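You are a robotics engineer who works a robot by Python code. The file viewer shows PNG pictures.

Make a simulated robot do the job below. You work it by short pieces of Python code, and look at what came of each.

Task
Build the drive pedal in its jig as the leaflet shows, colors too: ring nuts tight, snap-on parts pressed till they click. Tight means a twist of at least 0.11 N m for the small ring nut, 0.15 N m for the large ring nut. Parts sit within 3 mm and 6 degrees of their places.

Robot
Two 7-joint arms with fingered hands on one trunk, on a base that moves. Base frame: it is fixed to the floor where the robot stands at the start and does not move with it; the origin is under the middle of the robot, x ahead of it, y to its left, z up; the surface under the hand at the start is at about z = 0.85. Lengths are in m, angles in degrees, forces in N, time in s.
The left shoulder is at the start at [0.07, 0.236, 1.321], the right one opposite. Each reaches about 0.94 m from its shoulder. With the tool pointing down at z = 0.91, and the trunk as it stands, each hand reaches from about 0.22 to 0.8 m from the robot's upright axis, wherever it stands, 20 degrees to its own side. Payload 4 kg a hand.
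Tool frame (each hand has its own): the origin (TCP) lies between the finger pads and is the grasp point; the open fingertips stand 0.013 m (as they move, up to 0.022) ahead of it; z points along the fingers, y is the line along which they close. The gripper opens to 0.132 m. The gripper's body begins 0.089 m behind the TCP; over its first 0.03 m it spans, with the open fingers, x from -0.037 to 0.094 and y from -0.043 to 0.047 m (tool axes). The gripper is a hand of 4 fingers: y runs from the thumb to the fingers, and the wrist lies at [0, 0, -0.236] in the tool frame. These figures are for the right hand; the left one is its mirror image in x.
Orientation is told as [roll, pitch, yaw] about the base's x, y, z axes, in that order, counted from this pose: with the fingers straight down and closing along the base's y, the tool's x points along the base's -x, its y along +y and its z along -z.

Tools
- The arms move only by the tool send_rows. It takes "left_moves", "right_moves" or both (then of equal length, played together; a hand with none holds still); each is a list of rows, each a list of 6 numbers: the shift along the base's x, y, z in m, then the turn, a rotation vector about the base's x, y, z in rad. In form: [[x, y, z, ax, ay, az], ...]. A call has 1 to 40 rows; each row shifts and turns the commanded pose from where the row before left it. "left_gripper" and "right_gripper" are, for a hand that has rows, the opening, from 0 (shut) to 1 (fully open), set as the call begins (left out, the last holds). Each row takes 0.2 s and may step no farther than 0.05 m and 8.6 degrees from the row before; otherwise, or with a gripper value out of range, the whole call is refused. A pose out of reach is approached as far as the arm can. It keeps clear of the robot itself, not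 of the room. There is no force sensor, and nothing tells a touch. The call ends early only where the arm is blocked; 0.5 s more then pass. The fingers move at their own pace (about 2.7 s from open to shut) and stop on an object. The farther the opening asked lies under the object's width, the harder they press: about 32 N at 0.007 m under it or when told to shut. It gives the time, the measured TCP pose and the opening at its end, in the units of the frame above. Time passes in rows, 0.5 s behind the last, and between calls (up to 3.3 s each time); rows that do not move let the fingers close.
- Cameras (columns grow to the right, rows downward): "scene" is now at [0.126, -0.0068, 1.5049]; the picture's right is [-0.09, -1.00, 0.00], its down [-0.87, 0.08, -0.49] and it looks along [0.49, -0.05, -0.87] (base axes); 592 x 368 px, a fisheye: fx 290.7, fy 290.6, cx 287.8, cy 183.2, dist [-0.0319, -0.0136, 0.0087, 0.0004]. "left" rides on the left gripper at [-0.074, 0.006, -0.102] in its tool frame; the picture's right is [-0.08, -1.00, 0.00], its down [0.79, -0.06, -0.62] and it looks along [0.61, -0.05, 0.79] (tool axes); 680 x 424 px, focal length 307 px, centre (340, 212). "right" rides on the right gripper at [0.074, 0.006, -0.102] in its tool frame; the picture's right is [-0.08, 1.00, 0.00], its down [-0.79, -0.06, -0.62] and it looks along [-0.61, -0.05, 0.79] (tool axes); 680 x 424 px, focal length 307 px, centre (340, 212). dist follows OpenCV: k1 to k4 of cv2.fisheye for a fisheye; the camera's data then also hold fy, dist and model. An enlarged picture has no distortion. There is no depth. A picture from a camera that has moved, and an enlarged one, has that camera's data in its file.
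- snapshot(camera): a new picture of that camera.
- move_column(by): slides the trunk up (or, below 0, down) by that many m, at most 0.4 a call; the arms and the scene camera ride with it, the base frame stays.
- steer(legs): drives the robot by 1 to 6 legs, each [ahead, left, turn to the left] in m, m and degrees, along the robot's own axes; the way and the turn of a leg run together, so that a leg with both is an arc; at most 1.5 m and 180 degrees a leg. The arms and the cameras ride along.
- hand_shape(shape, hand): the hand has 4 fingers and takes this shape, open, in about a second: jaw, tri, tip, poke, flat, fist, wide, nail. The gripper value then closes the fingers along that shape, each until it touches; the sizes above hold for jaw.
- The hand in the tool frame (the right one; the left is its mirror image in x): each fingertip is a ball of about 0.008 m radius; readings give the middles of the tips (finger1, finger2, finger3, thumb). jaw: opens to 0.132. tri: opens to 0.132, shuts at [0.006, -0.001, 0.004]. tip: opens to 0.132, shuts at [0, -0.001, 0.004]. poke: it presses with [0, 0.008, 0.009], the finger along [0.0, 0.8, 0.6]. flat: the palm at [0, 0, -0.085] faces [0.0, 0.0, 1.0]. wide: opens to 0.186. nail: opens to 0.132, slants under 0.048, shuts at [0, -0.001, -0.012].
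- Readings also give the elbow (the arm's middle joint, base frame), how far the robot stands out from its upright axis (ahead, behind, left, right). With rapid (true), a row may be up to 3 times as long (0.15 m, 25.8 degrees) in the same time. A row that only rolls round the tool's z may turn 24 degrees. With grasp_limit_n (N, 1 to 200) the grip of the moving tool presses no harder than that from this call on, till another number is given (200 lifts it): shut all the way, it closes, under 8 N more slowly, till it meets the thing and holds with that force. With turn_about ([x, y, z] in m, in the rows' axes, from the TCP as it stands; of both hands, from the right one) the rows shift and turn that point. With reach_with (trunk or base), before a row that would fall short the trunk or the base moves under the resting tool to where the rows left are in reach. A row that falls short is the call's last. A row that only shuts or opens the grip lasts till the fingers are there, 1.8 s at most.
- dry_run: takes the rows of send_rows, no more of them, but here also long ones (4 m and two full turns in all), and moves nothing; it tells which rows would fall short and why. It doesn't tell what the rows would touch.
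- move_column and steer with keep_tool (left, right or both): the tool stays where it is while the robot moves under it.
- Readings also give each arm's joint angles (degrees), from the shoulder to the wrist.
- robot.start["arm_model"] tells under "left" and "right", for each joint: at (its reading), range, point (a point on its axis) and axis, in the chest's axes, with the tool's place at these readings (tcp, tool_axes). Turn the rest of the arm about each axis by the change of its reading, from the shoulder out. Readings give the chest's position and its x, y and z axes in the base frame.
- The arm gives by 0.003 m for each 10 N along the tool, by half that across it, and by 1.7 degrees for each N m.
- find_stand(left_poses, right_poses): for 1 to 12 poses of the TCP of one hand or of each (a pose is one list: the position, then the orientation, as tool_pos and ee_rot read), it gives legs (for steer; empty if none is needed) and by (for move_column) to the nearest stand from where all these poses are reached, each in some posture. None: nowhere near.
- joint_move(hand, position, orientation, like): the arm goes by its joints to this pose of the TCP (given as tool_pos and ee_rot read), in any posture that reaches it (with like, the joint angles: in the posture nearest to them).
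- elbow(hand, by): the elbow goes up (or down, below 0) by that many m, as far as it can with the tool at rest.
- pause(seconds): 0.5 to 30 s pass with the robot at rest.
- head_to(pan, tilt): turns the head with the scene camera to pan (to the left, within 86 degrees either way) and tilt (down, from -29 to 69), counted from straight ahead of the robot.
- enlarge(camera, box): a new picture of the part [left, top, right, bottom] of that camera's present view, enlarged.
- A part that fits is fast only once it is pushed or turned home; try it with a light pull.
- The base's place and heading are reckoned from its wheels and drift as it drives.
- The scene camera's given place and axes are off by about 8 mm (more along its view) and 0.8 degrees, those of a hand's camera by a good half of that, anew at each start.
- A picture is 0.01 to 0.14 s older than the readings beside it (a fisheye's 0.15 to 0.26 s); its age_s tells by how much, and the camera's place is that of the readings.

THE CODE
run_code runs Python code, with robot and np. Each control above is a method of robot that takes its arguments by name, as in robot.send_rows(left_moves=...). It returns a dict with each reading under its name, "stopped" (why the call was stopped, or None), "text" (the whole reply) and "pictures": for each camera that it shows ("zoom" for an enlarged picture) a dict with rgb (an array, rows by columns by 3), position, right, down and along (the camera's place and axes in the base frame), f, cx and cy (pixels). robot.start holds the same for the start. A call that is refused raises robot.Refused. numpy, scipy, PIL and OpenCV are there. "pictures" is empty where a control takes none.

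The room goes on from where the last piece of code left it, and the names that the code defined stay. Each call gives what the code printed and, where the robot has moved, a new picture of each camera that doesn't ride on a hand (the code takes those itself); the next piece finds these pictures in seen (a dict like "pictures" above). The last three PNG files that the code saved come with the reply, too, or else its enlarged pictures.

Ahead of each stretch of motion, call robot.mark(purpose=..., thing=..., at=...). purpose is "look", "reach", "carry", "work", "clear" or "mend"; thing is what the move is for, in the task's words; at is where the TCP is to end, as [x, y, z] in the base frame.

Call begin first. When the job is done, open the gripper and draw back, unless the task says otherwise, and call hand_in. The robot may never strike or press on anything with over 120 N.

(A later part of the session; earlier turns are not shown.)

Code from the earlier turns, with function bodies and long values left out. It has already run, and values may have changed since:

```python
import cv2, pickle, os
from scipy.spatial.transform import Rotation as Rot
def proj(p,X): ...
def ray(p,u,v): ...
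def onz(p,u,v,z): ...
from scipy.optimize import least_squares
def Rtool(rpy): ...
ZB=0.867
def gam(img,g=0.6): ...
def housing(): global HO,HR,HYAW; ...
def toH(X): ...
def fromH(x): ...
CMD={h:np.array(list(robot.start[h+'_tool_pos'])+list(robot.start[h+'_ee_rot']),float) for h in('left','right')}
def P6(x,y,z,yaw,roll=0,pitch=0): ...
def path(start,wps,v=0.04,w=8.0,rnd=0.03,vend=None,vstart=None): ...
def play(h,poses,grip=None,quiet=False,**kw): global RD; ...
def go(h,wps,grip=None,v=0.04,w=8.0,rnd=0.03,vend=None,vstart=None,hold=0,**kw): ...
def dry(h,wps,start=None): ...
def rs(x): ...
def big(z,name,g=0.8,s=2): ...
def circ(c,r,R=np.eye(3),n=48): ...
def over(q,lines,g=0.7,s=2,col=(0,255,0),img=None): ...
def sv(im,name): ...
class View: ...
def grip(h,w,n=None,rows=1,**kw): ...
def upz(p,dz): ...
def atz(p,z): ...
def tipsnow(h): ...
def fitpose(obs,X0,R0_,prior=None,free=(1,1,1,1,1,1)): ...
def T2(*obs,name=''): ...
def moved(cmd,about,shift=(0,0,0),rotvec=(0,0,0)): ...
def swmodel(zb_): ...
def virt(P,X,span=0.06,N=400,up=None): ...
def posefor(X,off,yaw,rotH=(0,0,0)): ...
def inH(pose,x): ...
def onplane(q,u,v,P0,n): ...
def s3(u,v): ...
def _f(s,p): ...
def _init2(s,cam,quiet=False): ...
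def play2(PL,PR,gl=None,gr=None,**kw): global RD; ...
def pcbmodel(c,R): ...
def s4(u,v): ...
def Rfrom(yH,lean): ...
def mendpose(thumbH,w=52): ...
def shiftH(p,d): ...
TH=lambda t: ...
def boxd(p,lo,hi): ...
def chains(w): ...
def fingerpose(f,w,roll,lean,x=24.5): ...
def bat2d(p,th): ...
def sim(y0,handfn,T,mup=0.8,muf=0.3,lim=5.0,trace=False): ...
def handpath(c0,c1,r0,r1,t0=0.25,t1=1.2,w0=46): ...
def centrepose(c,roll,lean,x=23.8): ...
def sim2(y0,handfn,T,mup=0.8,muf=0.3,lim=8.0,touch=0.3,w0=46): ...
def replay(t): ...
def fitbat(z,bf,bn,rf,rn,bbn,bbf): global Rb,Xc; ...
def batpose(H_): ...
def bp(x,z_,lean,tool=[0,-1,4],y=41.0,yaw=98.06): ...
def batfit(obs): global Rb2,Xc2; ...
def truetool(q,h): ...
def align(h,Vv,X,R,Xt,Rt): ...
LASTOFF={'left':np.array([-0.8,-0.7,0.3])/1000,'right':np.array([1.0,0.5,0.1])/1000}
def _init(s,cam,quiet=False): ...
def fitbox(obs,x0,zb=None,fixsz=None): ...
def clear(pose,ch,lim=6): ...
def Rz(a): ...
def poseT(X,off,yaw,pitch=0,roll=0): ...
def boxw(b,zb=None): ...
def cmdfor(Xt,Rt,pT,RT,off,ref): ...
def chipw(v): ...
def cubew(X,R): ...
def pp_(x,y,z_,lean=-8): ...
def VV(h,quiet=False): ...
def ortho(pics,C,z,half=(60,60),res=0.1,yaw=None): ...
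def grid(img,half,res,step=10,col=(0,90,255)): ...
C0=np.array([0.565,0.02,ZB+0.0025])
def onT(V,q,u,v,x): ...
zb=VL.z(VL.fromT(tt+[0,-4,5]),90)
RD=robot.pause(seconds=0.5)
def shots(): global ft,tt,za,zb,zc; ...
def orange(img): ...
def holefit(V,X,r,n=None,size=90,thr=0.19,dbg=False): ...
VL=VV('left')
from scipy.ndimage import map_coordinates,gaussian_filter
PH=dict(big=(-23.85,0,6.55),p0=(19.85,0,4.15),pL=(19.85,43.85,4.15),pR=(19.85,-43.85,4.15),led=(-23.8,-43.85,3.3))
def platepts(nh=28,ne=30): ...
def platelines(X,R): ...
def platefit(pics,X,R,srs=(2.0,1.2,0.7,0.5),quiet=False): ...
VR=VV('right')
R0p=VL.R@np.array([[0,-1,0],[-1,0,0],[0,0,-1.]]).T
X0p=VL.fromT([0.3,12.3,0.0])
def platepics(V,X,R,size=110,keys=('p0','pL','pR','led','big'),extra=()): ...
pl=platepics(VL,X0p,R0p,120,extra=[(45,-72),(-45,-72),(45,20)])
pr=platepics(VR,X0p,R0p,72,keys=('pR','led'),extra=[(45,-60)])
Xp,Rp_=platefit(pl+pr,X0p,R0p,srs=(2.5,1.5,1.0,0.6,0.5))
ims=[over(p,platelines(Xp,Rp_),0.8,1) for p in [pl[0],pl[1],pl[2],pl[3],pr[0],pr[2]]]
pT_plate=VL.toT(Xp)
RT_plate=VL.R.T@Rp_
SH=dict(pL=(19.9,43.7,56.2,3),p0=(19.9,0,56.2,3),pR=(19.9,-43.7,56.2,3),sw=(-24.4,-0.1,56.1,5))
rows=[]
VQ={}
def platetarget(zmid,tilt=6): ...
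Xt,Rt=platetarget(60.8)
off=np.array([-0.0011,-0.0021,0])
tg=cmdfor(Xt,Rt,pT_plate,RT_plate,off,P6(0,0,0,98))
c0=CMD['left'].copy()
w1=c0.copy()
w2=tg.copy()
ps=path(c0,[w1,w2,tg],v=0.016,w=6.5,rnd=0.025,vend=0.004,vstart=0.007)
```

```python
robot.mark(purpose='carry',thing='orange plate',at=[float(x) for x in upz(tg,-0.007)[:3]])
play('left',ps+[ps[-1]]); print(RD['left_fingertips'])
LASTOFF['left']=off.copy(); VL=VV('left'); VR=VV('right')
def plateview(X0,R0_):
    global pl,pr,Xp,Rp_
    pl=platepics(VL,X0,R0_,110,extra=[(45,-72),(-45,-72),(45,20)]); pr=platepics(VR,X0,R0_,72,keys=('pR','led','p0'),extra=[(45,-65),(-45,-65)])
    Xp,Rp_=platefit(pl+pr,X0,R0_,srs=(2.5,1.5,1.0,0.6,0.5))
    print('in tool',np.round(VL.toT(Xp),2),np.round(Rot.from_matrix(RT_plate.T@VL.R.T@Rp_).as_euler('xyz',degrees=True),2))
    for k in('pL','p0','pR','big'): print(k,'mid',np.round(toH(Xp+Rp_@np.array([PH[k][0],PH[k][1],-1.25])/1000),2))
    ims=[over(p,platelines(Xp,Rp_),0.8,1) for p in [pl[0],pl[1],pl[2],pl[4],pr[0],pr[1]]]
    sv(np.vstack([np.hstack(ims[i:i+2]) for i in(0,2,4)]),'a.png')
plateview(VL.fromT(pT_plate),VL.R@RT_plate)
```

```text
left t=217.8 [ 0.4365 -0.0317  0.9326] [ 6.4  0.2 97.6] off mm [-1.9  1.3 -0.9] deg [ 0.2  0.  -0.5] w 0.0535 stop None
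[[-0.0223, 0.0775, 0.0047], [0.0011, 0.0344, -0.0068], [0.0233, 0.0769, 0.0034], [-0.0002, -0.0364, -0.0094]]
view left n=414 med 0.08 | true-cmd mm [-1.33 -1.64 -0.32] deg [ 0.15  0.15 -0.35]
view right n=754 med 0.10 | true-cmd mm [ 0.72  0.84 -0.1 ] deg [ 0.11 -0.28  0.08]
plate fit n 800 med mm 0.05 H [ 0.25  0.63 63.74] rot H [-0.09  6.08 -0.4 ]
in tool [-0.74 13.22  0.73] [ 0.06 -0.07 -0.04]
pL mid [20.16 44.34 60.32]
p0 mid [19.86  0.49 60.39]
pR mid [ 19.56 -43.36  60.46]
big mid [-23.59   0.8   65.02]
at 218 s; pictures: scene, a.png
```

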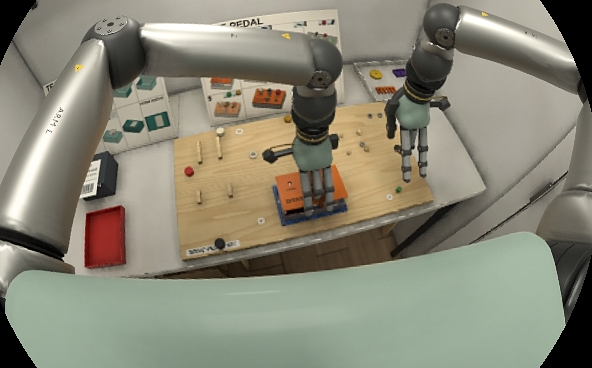

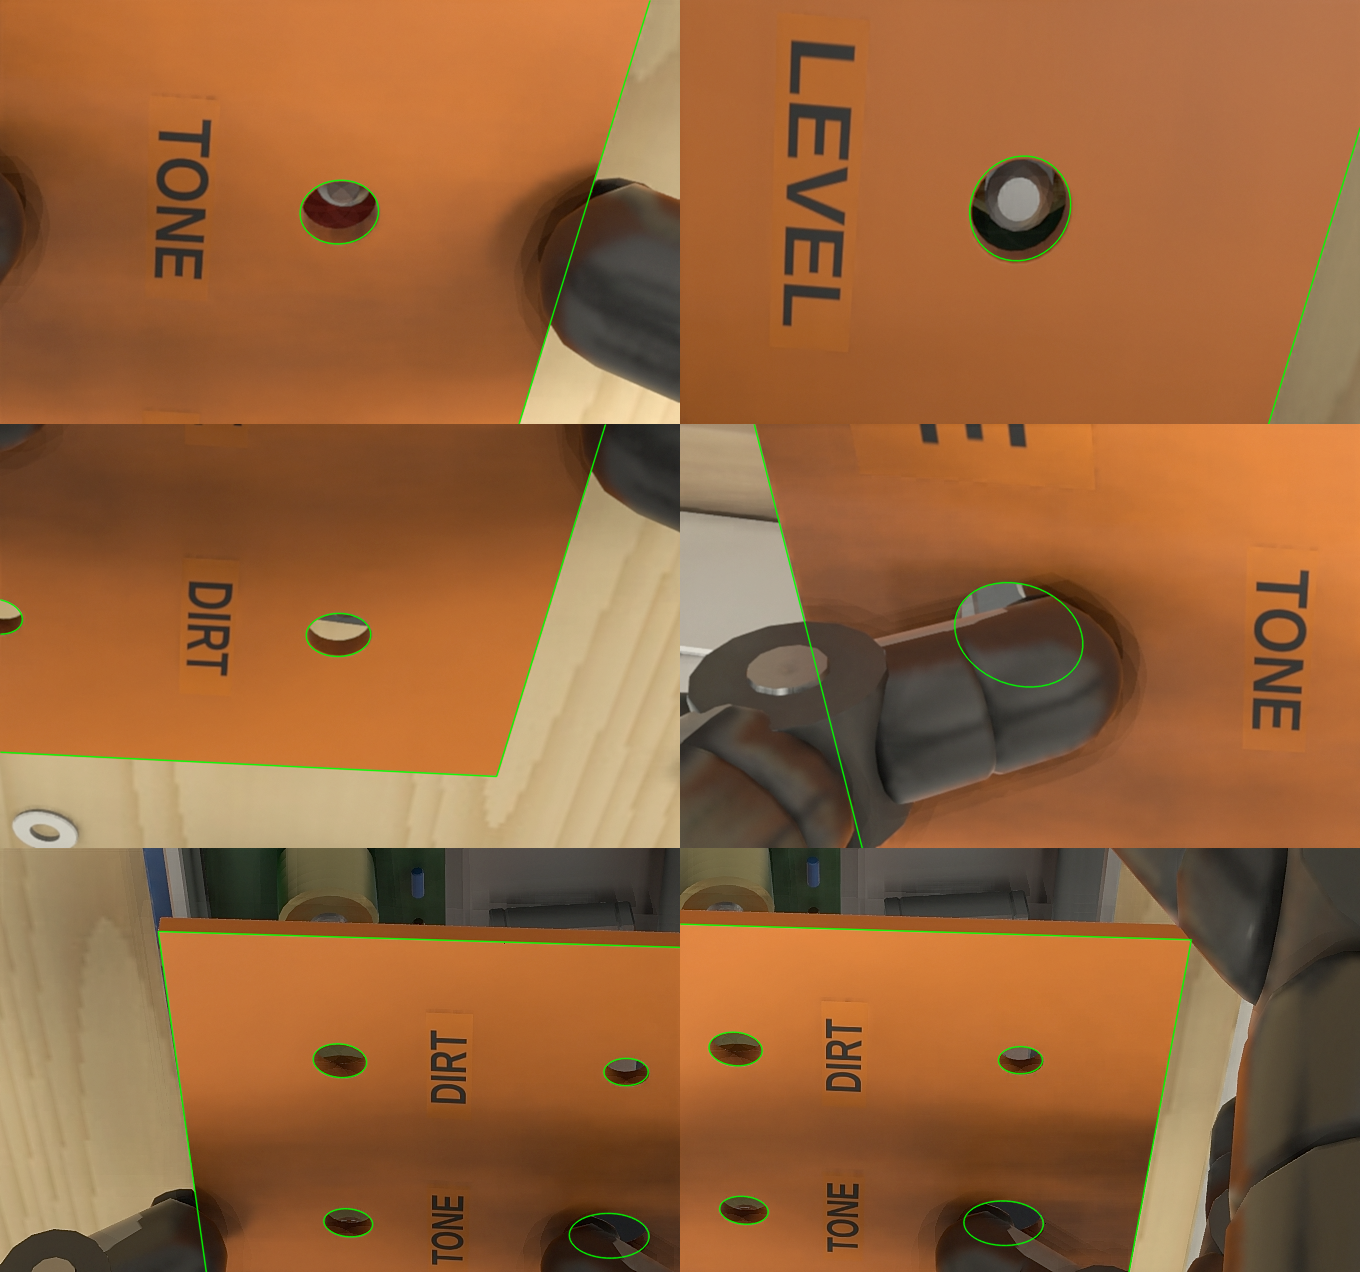

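```python
print('left shaft',toH(onz(pl[1],338.5,199,ZB+0.05655)),'mid shaft',toH(onz(pl[0],343,187,ZB+0.05655)))
Xt,Rt=platetarget(60.4); a1=align('left',VL,Xp,Rp_,Xt,Rt); print(np.round((a1-CMD['left'])*[1000,1000,1000,1,1,1],2))
play('left',[upz(a1,-0.001),upz(a1,-0.003),upz(a1,-0.005),upz(a1,-0.0066)])
VL=VV('left'); plateview(VL.fromT(pT_plate),VL.R@RT_plate)
```

```text
left shaft [20.1777 43.8114 56.55  ] mid shaft [20.1354  0.3733 56.55  ]
[ 0.27 -0.51 -0.   -0.08 -0.09  0.4 ]
left t=219.1 [ 0.4353 -0.0321  0.9261] [ 6.5  0.1 98.2] off mm [-3.4  1.5 -0.8] deg [ 0.4  0.  -0.2] w 0.0535 stop None
view left n=418 med 0.08 | true-cmd mm [-1.86 -0.99 -0.64] deg [ 0.25  0.16 -0.27]
plate fit n 790 med mm 0.05 H [ 0.06  0.73 56.93] rot H [0.04 6.13 0.08]
in tool [-0.77 13.18  0.62] [ 0.11 -0.03 -0.03]
pL mid [19.6  44.61 53.6 ]
p0 mid [19.66  0.76 53.57]
pR mid [ 19.72 -43.09  53.54]
big mid [-23.79   0.7   58.24]
at 219 s; pictures: scene, a.png
```

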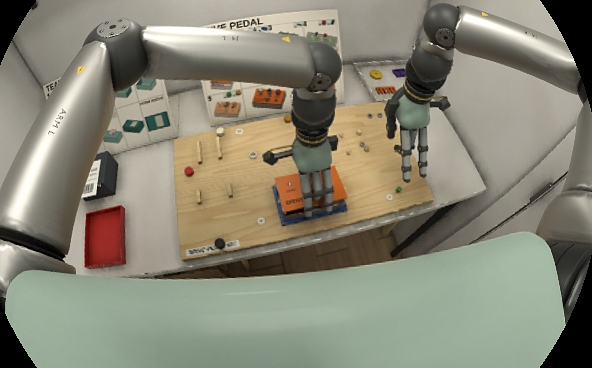

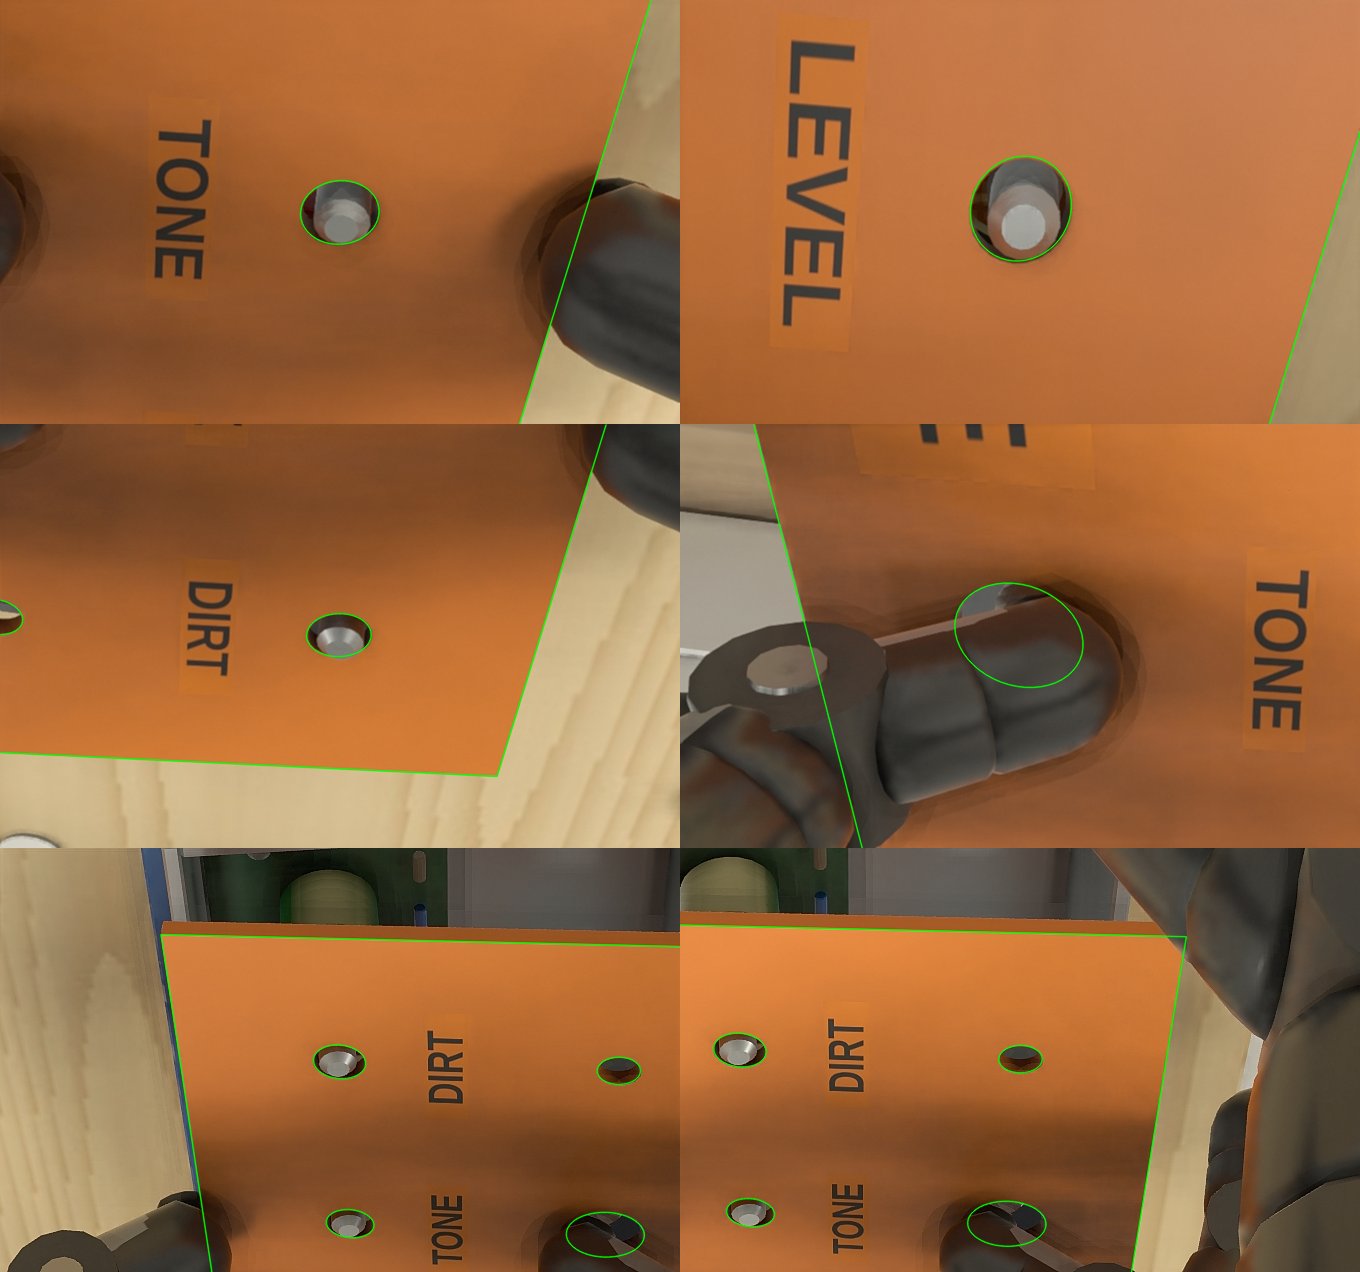

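```python
play('left',[shiftH(CMD['left'],[0.35,-0.9,-0.4])])
c0=CMD['left'].copy()
robot.mark(purpose='clear',thing='orange plate',at=[float(x) for x in upz(c0,0.02)[:3]])
play('left',[upz(c0,0.001),upz(c0,0.006),upz(c0,0.014),upz(c0,0.02)],grip=0.057)
print(RD['left_fingertips'])
VL=VV('left'); VR=VV('right')
X0=fromH([0.2,0,36.9]); pl=platepics(VL,X0,HR,110); pr=platepics(VR,X0,HR,72,keys=('pR','led'))
big(VR.z(fromH([0,-40,40]),130),'b.png',0.8); big(VL.z(fromH([0,10,40]),300),'c.png',0.8)
```

```text
left t=219.8 [ 0.4365 -0.0349  0.9271] [ 6.5  0.1 98.2] off mm [-2.6 -0.5  0.6] deg [ 0.4  0.  -0.2] w 0.0535 stop None
left t=221.1 [ 0.4358 -0.0333  0.9463] [ 6.6  0.1 98.2] off mm [-3.3  1.1 -0.2] deg [ 0.5  0.  -0.2] w 0.0565 stop None
[[-0.0223, 0.1017, -0.0114], [-0.0002, 0.036, -0.0047], [0.023, 0.1001, -0.0085], [-0.0004, -0.0389, -0.0059]]
view left n=487 med 0.10 | true-cmd mm [-1.63 -1.2  -0.54] deg [ 0.27  0.16 -0.27]
view right n=791 med 0.11 | true-cmd mm [ 0.59  0.81 -0.07] deg [ 0.11 -0.29  0.07]
at 221 s; pictures: scene, b.png, c.png
```

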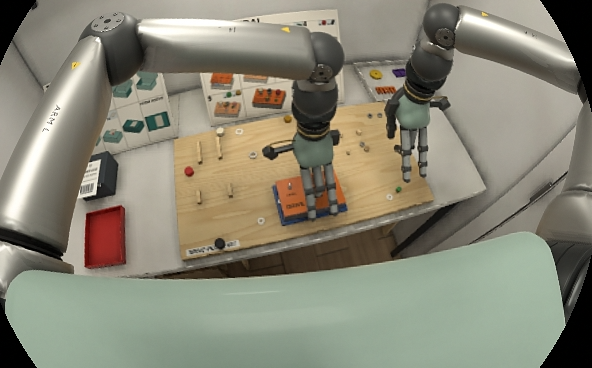

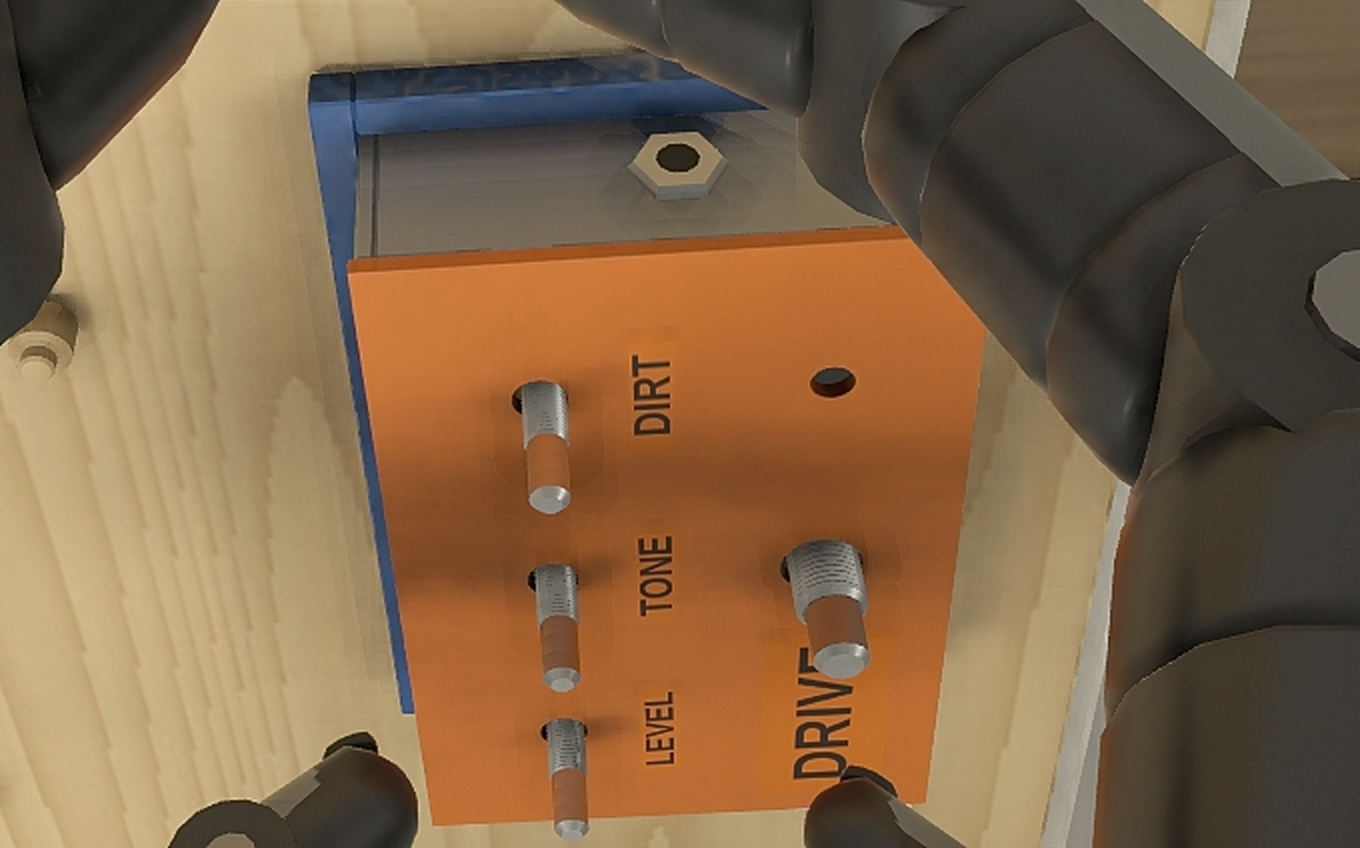

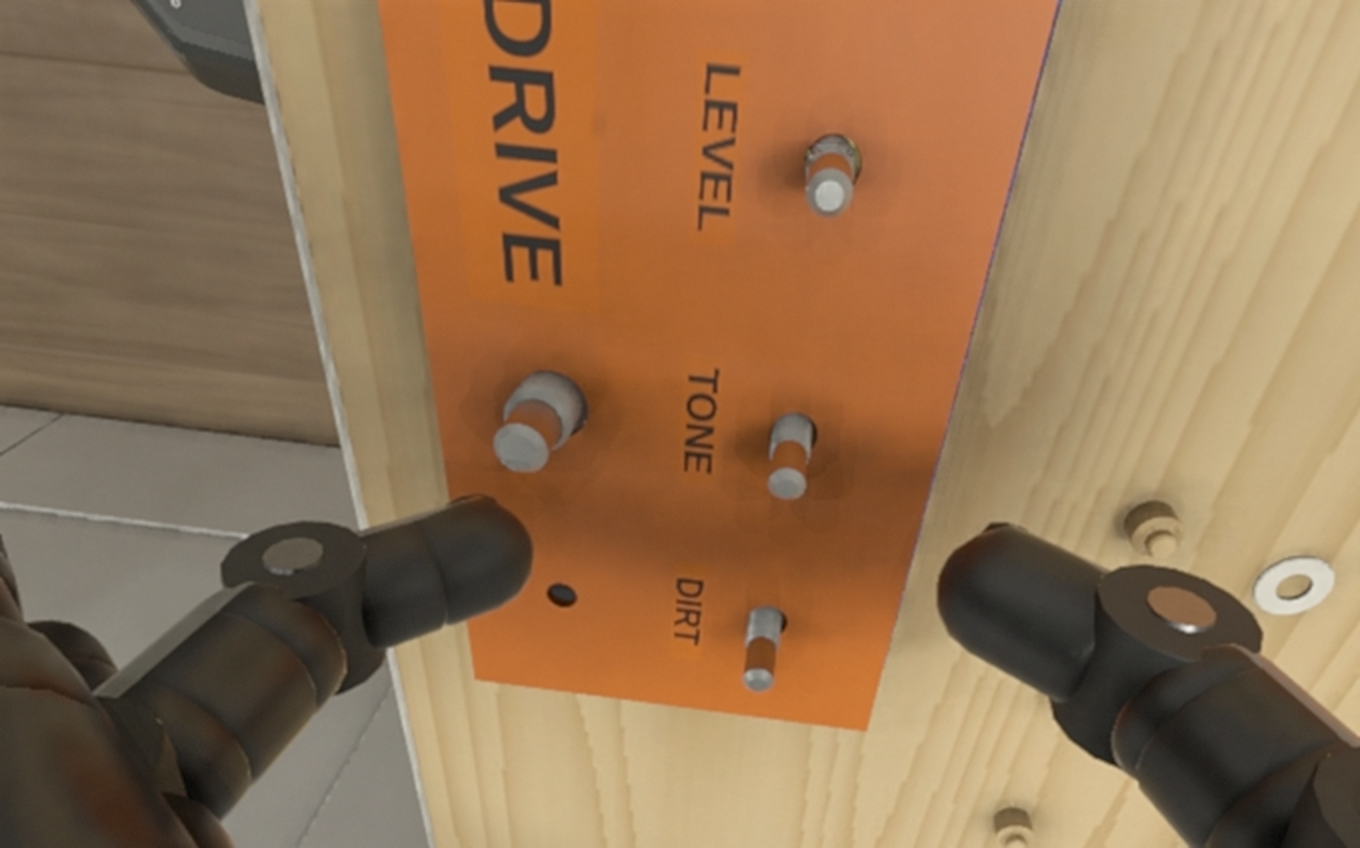

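```python
plateview(fromH([0.7,0.2,36.9]),HR)
VS=View('scene')
PARTS=dict(wA=(0.372,0.085),wB=(0.574,-0.056),wC=(0.407,-0.2415),wL=(0.65,0.14),nL=(0.565,0.102),n1=(0.57,-0.205),n2=(0.667,-0.253),n3=(0.668,-0.29),kR=(0.53,0.27),kC=(0.65,0.19),kB=(0.32,0.185),cap=(0.685,0.0),led=(0.42,-0.27))
ims=[]
for k,(x,y) in PARTS.items():
    q=VS.z([x,y,ZB],90); o=ortho([q],[x,y],ZB+0.001,(30,30),0.18); o=grid(gam(o,0.9),(30,30),0.18); cv2.putText(o,k,(150,325),0,0.7,(255,0,0),2); ims.append(o)
ims+= [np.zeros_like(ims[0])]*3
sv(np.vstack([np.hstack(ims[i:i+4]) for i in range(0,16,4)]),'b.png')
```

```text
plate fit n 849 med mm 0.05 H [ 0.73 -0.53 37.05] rot H [ 0.02 -0.04  0.26]
in tool [-0.8   8.64 39.94] [ 0.08 -6.23  0.14]
pL mid [20.38 43.41 35.83]
p0 mid [20.58 -0.44 35.81]
pR mid [ 20.78 -44.29  35.8 ]
big mid [-23.12  -0.64  35.78]
view scene n=1325 med 0.12
at 221 s; pictures: a.png, b.png
```

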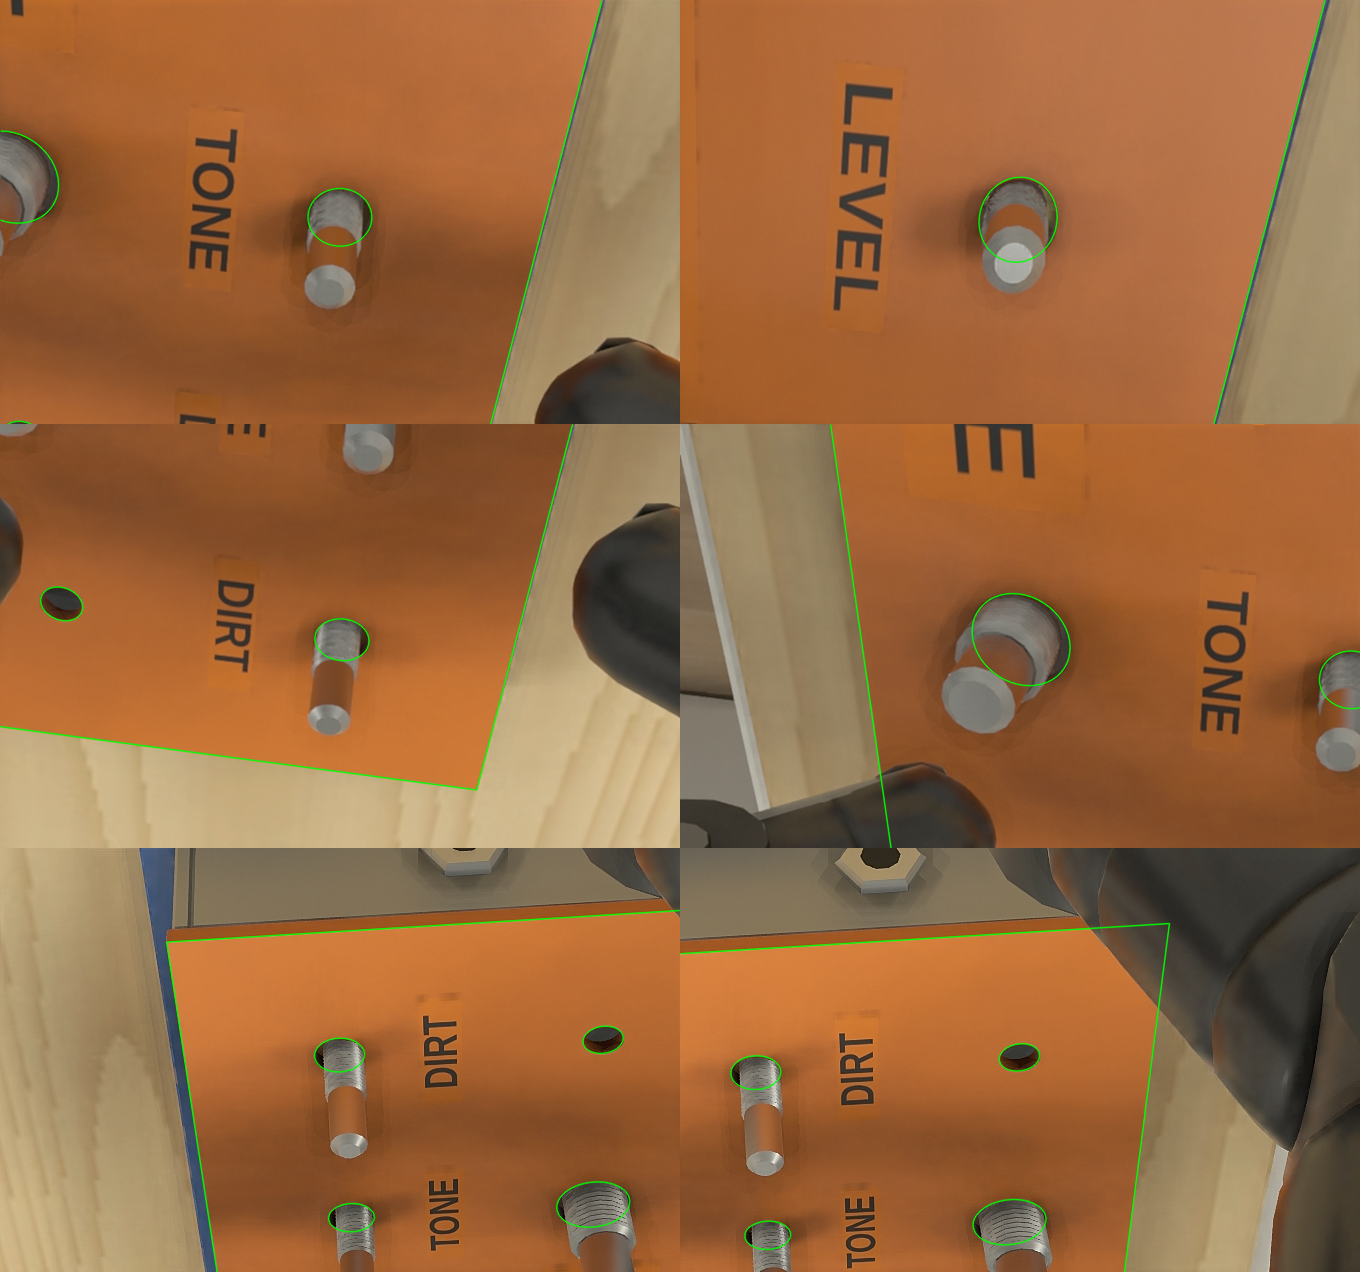

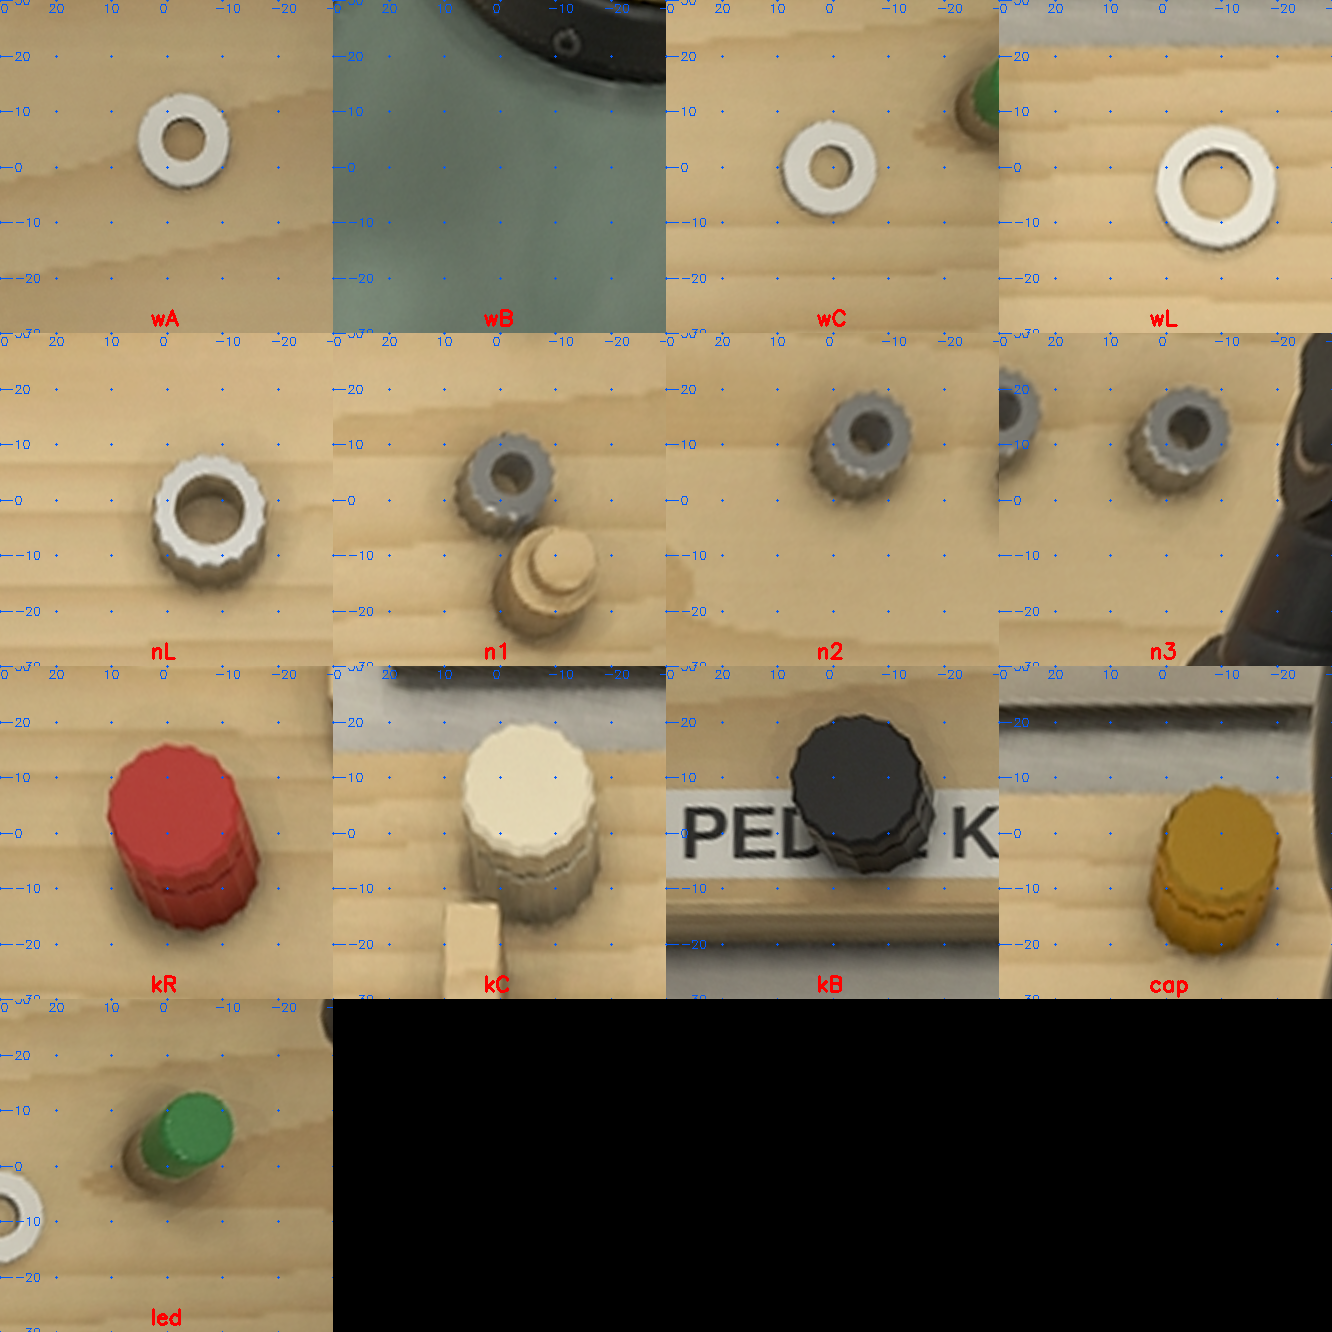

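```python
def Hd(k,dx,dy): return np.array([*PARTS[k],ZB])+HR@np.array([dx,dy,0])/1000
LOC=dict(wA=Hd('wA',4.9,-3.0),wC=Hd('wC',-0.1,0.5),wL=Hd('wL',-3.4,-9.1),wB=np.r_[(C0+HR@np.array([-4.3,-77.2,0])/1000)[:2],ZB],
 nL=Hd('nL',-5.9,-7.8),n1=Hd('n1',1.3,0.3),n2=Hd('n2',7.6,-4.3),n3=Hd('n3',8.7,-0.5),kR=Hd('kR',-6,-5),kC=Hd('kC',-5,-6.7),kB=Hd('kB',4.5,-6.5),cap=Hd('cap',-11.5,-7.6),led=Hd('led',1.3,1.8))
for k,v in LOC.items(): print(k,np.round(v,4),np.round(toH(v)))
AX=dict(pL=np.array([20.15,43.8]),p0=np.array([20.1,0.05]),pR=np.array([20.1,-43.7]),sw=np.array([-23.7,-0.1]))
NT=np.array([0,-1.4,-2.5])
LASTOFF['left']=np.array([-0.0016,-0.0014,-0.0003])
tg=posefor(upz(LOC['wA'],0.007)-LASTOFF['left'],NT,88)
c0=CMD['left'].copy(); w1=tg.copy(); w1[2]=ZB+0.075; w1[:2]+=(c0[:2]-tg[:2])*0.05
robot.mark(purpose='reach',thing='small washer',at=[float(tg[0]),float(tg[1]),ZB-0.003])
go('left',[w1,tg],grip=0.021,v=0.035,vend=0.006,hold=1)
print(RD['left_fingertips'])
VL=VV('left')
za=VL.z(LOC['wA'],130); big(za,'a.png',0.6)
o=ortho([za],LOC['wA'],ZB+0.0014,(15,15),0.05); sv(grid(o,(15,15),0.05,5),'b.png'); print(VL.toT(LOC['wA']))
```

```text
wA [0.3773 0.0827 0.8702] [-29. 124.   0.]
wC [ 0.4068 -0.241   0.8702] [ -45. -200.    0.]
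wL [0.6479 0.1305 0.8702] [245. 134.   0.]
wB [ 0.5716 -0.057   0.8702] [143. -41.   0.]
nL [0.5603 0.0934 0.8702] [153. 109.   0.]
n1 [ 0.5712 -0.2045  0.8702] [ 123. -187.    0.]
n2 [ 0.6751 -0.2562  0.8702] [ 218. -253.    0.]
n3 [ 0.6767 -0.2893  0.8702] [ 215. -286.    0.]
kR [0.5248 0.2642 0.8702] [142. 283.   0.]
kC [0.646  0.1827 0.8702] [251. 186.   0.]
kB [0.3254 0.1792 0.8702] [-67. 227.   0.]
cap [ 0.6747 -0.0091  0.8702] [252.  -8.   0.]
led [ 0.421  -0.268   0.8702] [ -35. -229.    0.]
left t=223.2 [0.3755 0.0842 0.8738] [ 0.1 -0.3 88.2] off mm [-2.   0.  -1.2] deg [ 0.1 -0.3  0.2] w 0.0212 stop None
[[-0.0232, 0.1026, -0.0129], [0.0003, 0.0174, -0.0112], [0.0231, 0.1035, -0.0126], [0.0, -0.0212, -0.0124]]
view left n=121 med 0.11 | true-cmd mm [-1.75 -1.71 -0.16] deg [ 0.1  -0.13  0.2 ]
[-0.2993 -1.5437  4.635 ]
at 223 s; pictures: scene, a.png, b.png
```

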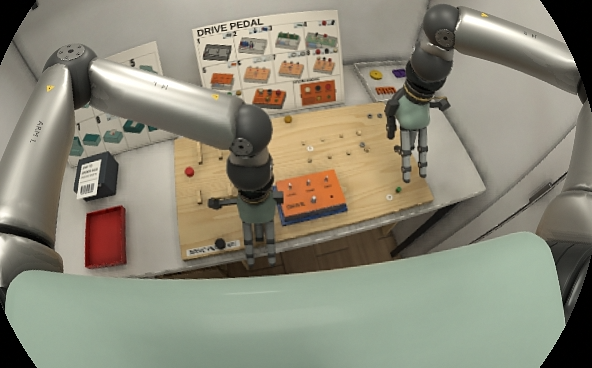

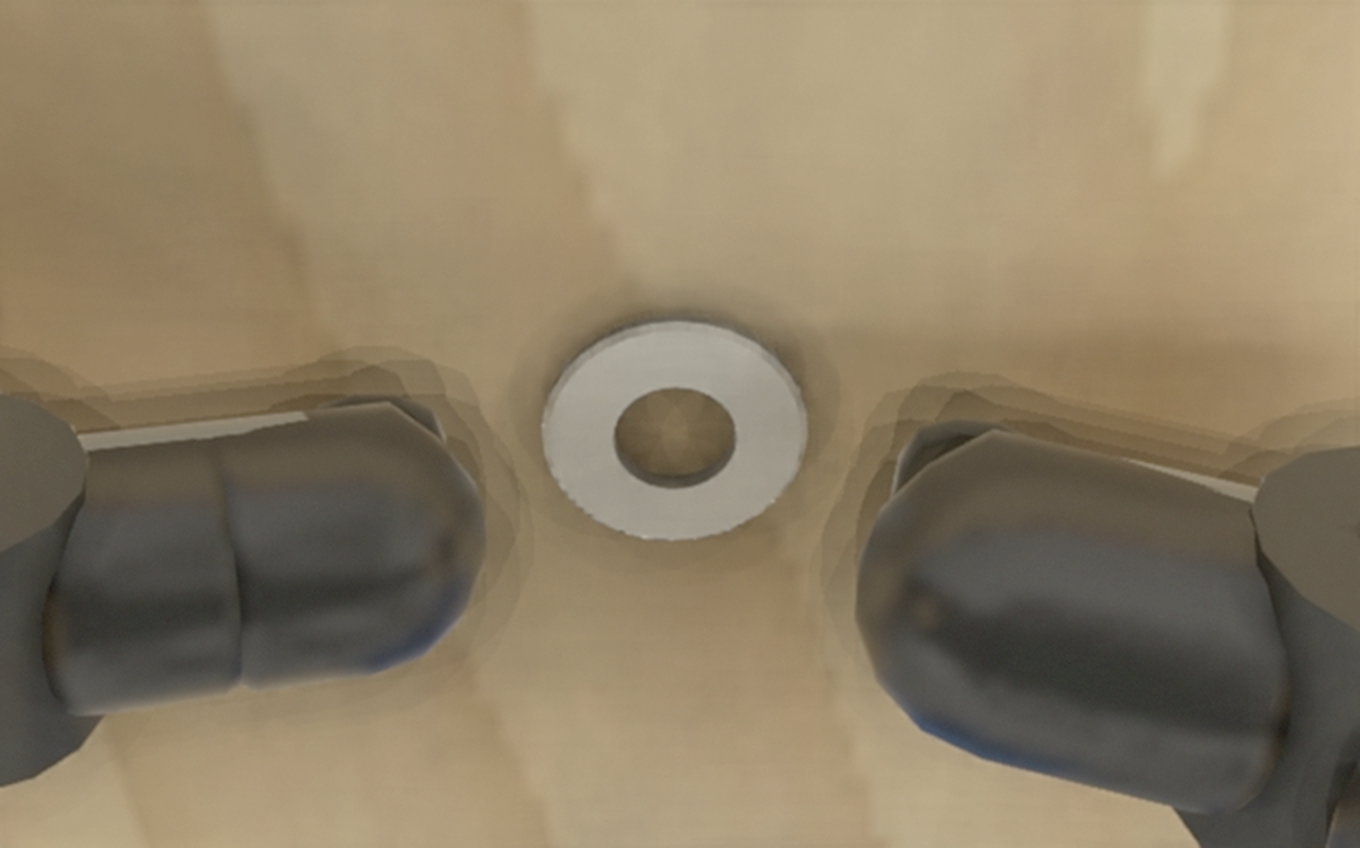

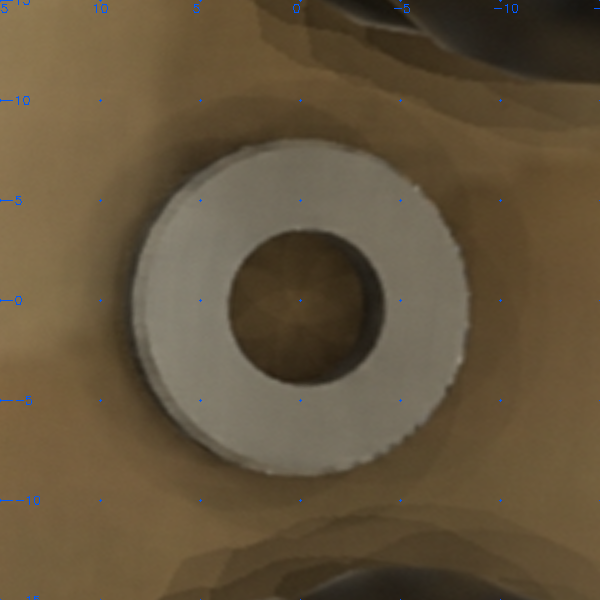

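```python
def nailpick(h,V,X,press=1.5,n=5,lift=(0.004,0.012,0.02),nt=None):
    nt=NT if nt is None else nt
    d=np.array(X)-V.fromT(nt); d[2]-=press/1000; c0=CMD[h].copy(); tg=c0.copy(); tg[:3]+=d
    m=tg.copy(); m[2]=tg[2]+0.45*(c0[2]-tg[2]); play(h,[m,upz(tg,0.001),tg]); print(' tips',RD[h+'_fingertips'][1::2])
    grip(h,0,n)
    return tg
tg=nailpick('left',VL,LOC['wA']+HR@np.array([-0.35,-0.3,0])/1000)
robot.mark(purpose='carry',thing='small washer',at=[float(x) for x in fromH([*AX['pL'],36])])
play('left',[upz(tg,z) for z in(0.005,0.013,0.021)]); print(RD['left_fingertips'])
VL=VV('left'); za=VL.z(VL.fromT([0,-1,-3]),100); big(za,'a.png',0.6)
VS=View('scene'); big(VS.z(VL.fromT([0,0,0]),90),'b.png',0.7)
```

```text
left t=224.6 [0.3745 0.0844 0.8674] [ 0.  -0.2 88.2] off mm [-2.8  0.3  1.1] deg [ 0.  -0.2  0.2] w 0.0219 stop None
 tips [[0.0003, 0.0174, -0.0112], [0.0004, -0.0198, -0.0127]]
left t=225.3 [0.375  0.0845 0.8672] [ 0.  -0.2 88.2] off mm [-2.3  0.4  0.9] deg [ 0.  -0.2  0.2] w 0.0137 stop None
  tips [0.0006, 0.013, -0.0116] [0.0003, -0.0161, -0.0136]
left t=226.4 [0.375  0.084  0.8864] [ 0.1 -0.2 88.2] off mm [-2.3 -0.1 -0.9] deg [ 0.1 -0.2  0.2] w 0.0097 stop None
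[[-0.0233, 0.0908, -0.0032], [-0.0002, 0.0117, -0.0104], [0.0224, 0.0897, -0.0029], [0.0001, -0.0167, -0.0119]]
view left n=145 med 0.11 | true-cmd mm [-0.85 -1.94 -0.74] deg [-0.   -0.08  0.17]
view scene n=1124 med 0.13
at 226 s; pictures: scene, a.png, b.png
```

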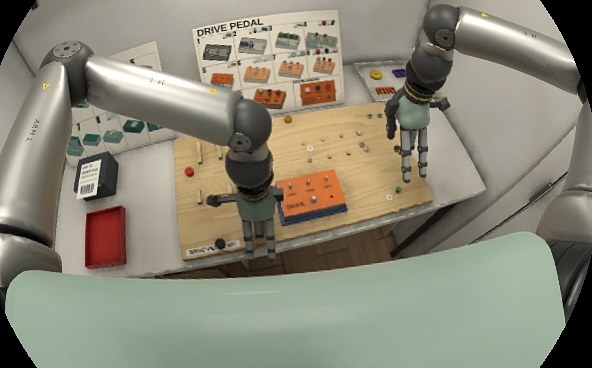

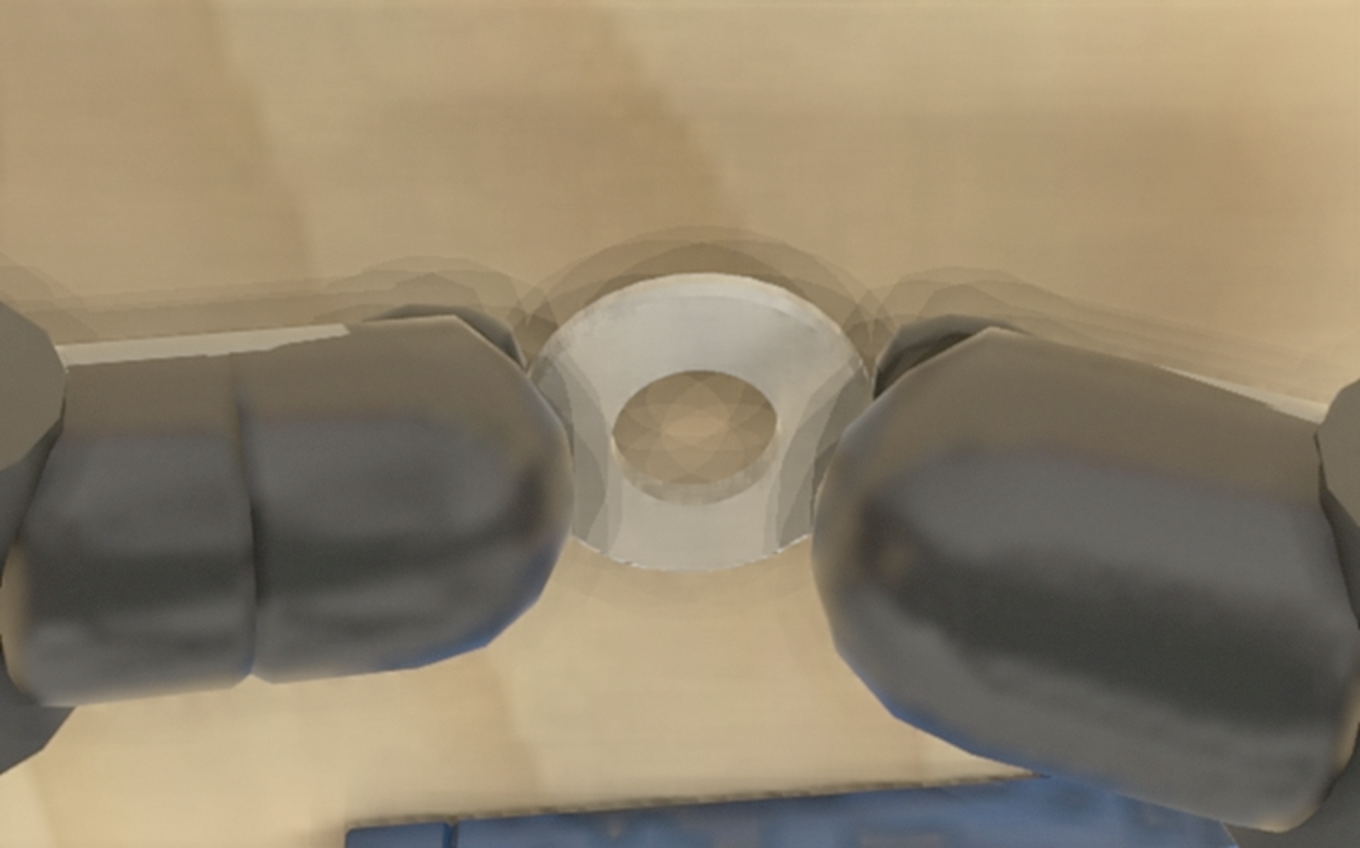

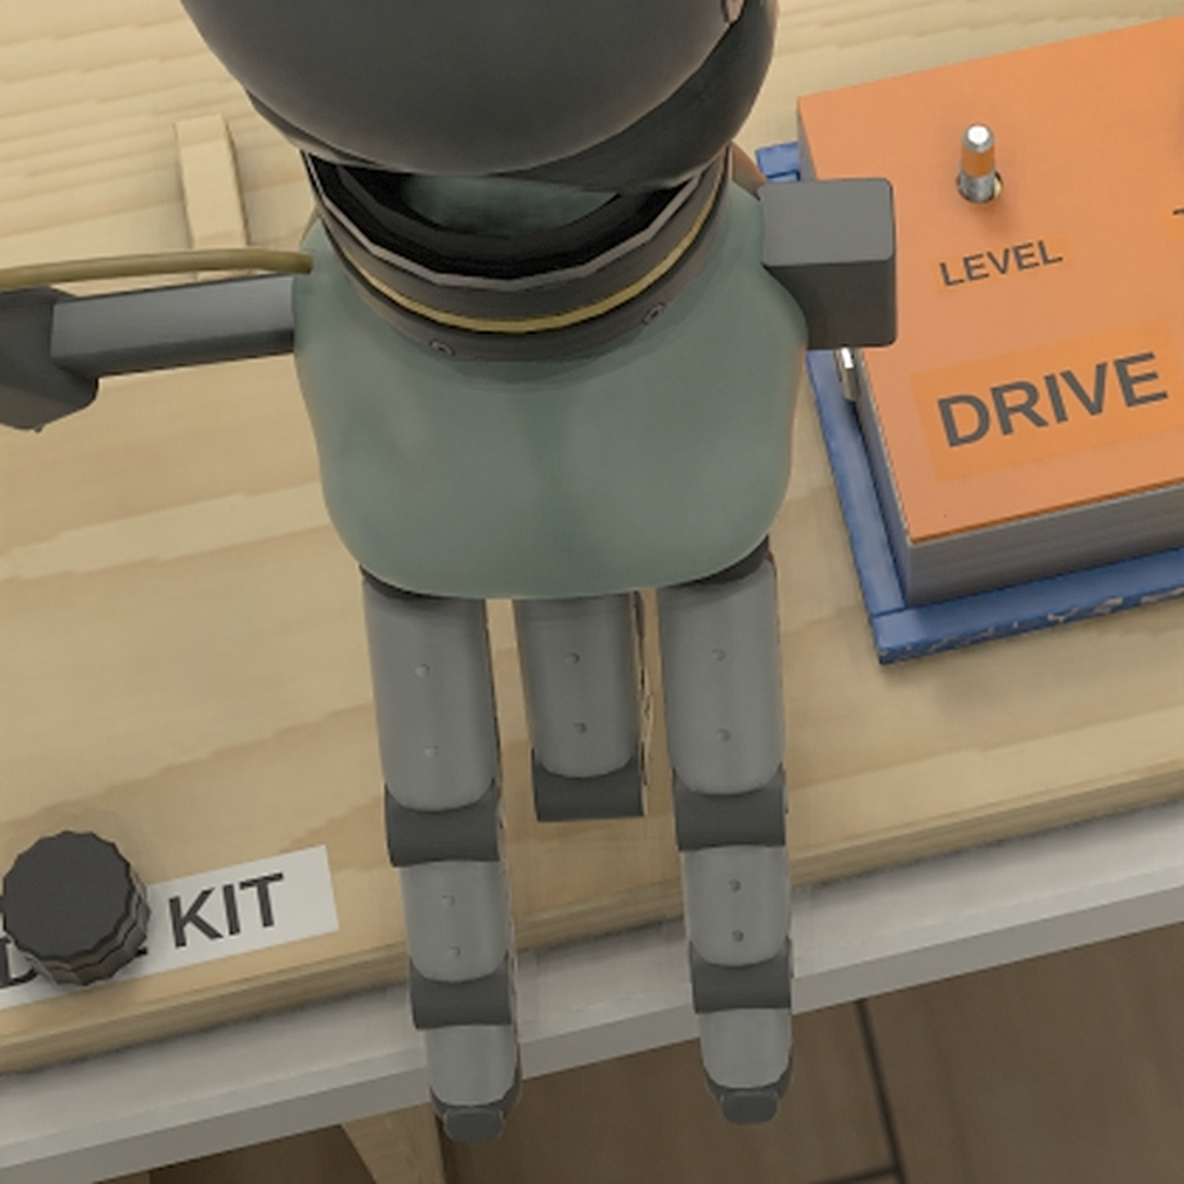

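```python
def inhand(V,q,u,v,z): return V.toT(onplane(q,u,v,V.fromT([0,0,z]),V.R[:,2]))
def depthpt(V,q,u,v,wpx,wmm):
    d=ray(q,u/2,v/2); d=d/(d@q['along']); return V.toT(q['position']+d*q['f']*wmm/1000/(wpx/2))
print(inhand(VL,za,695,427.5,-2.3),depthpt(VL,za,695,427.5,165,7.8))
pW=inhand(VL,za,695,427.5,-2.3)
off=np.array([-0.0019,-0.0012,-0.0004]); LASTOFF['left']=off.copy()
tg=posefor(fromH([*AX['pL'],60.5])-off,pW,58)
c0=CMD['left'].copy(); w1=c0.copy(); w1[2]=ZB+0.072; w1[5]-=8; w2=tg.copy(); w2[2]=ZB+0.074; w2[:2]+=(c0[:2]-tg[:2])*0.1
go('left',[w1,w2,tg],v=0.025,rnd=0.02,vend=0.005,hold=1); print(RD['left_fingertips'])
VL=VV('left'); VR=VV('right')
def overshaft(h,V,W,k,pT,ro,ri,ztop=56.55,rs_=3):
    global za,zb
    X=V.fromT(pT); S=fromH([*AX[k],ztop]); print('part H',np.round(toH(X),2),'axis',AX[k])
    za=V.z(X,100); zb=W.z(X,72)
    L=[circ(X,ro/1000),circ(X,ri/1000)]; L2=[circ(S,(rs_-1.2)/1000),circ(S-[0,0,0.0012],rs_/1000)]
    ia=over(za,L,0.7); over(za,L2,col=(255,0,0),img=ia); sv(ia,'a.png')
    q=virt([zb],X,0.045,500,up=[0,0,1]); ib=over(q,L,0.7); over(q,L2,col=(255,0,0),img=ib); sv(ib,'b.png'); return q
qb=overshaft('left',VL,VR,'pL',pW,8.35,3.9)
```

```text
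[ 0.6111 -1.7596 -2.3   ] [ 0.2562 -1.7125 -2.7791]
left t=229.0 [0.435  0.0137 0.9288] [ 0.1 -0.2 58.1] off mm [-3.3  1.2  0. ] deg [ 0.1 -0.2  0.1] w 0.0097 stop None
[[-0.0228, 0.0829, 0.001], [-0.0002, 0.0117, -0.0104], [0.0232, 0.0829, 0.0012], [0.0001, -0.0167, -0.0119]]
view left n=297 med 0.10 | true-cmd mm [-2.07 -0.84  0.23] deg [ 0.06 -0.02  0.1 ]
view right n=794 med 0.10 | true-cmd mm [ 0.76  0.76 -0.09] deg [ 0.12 -0.29  0.09]
part H [20.03 44.18 61.13] axis [20.15 43.8 ]
at 229 s; pictures: scene, a.png, b.png
```

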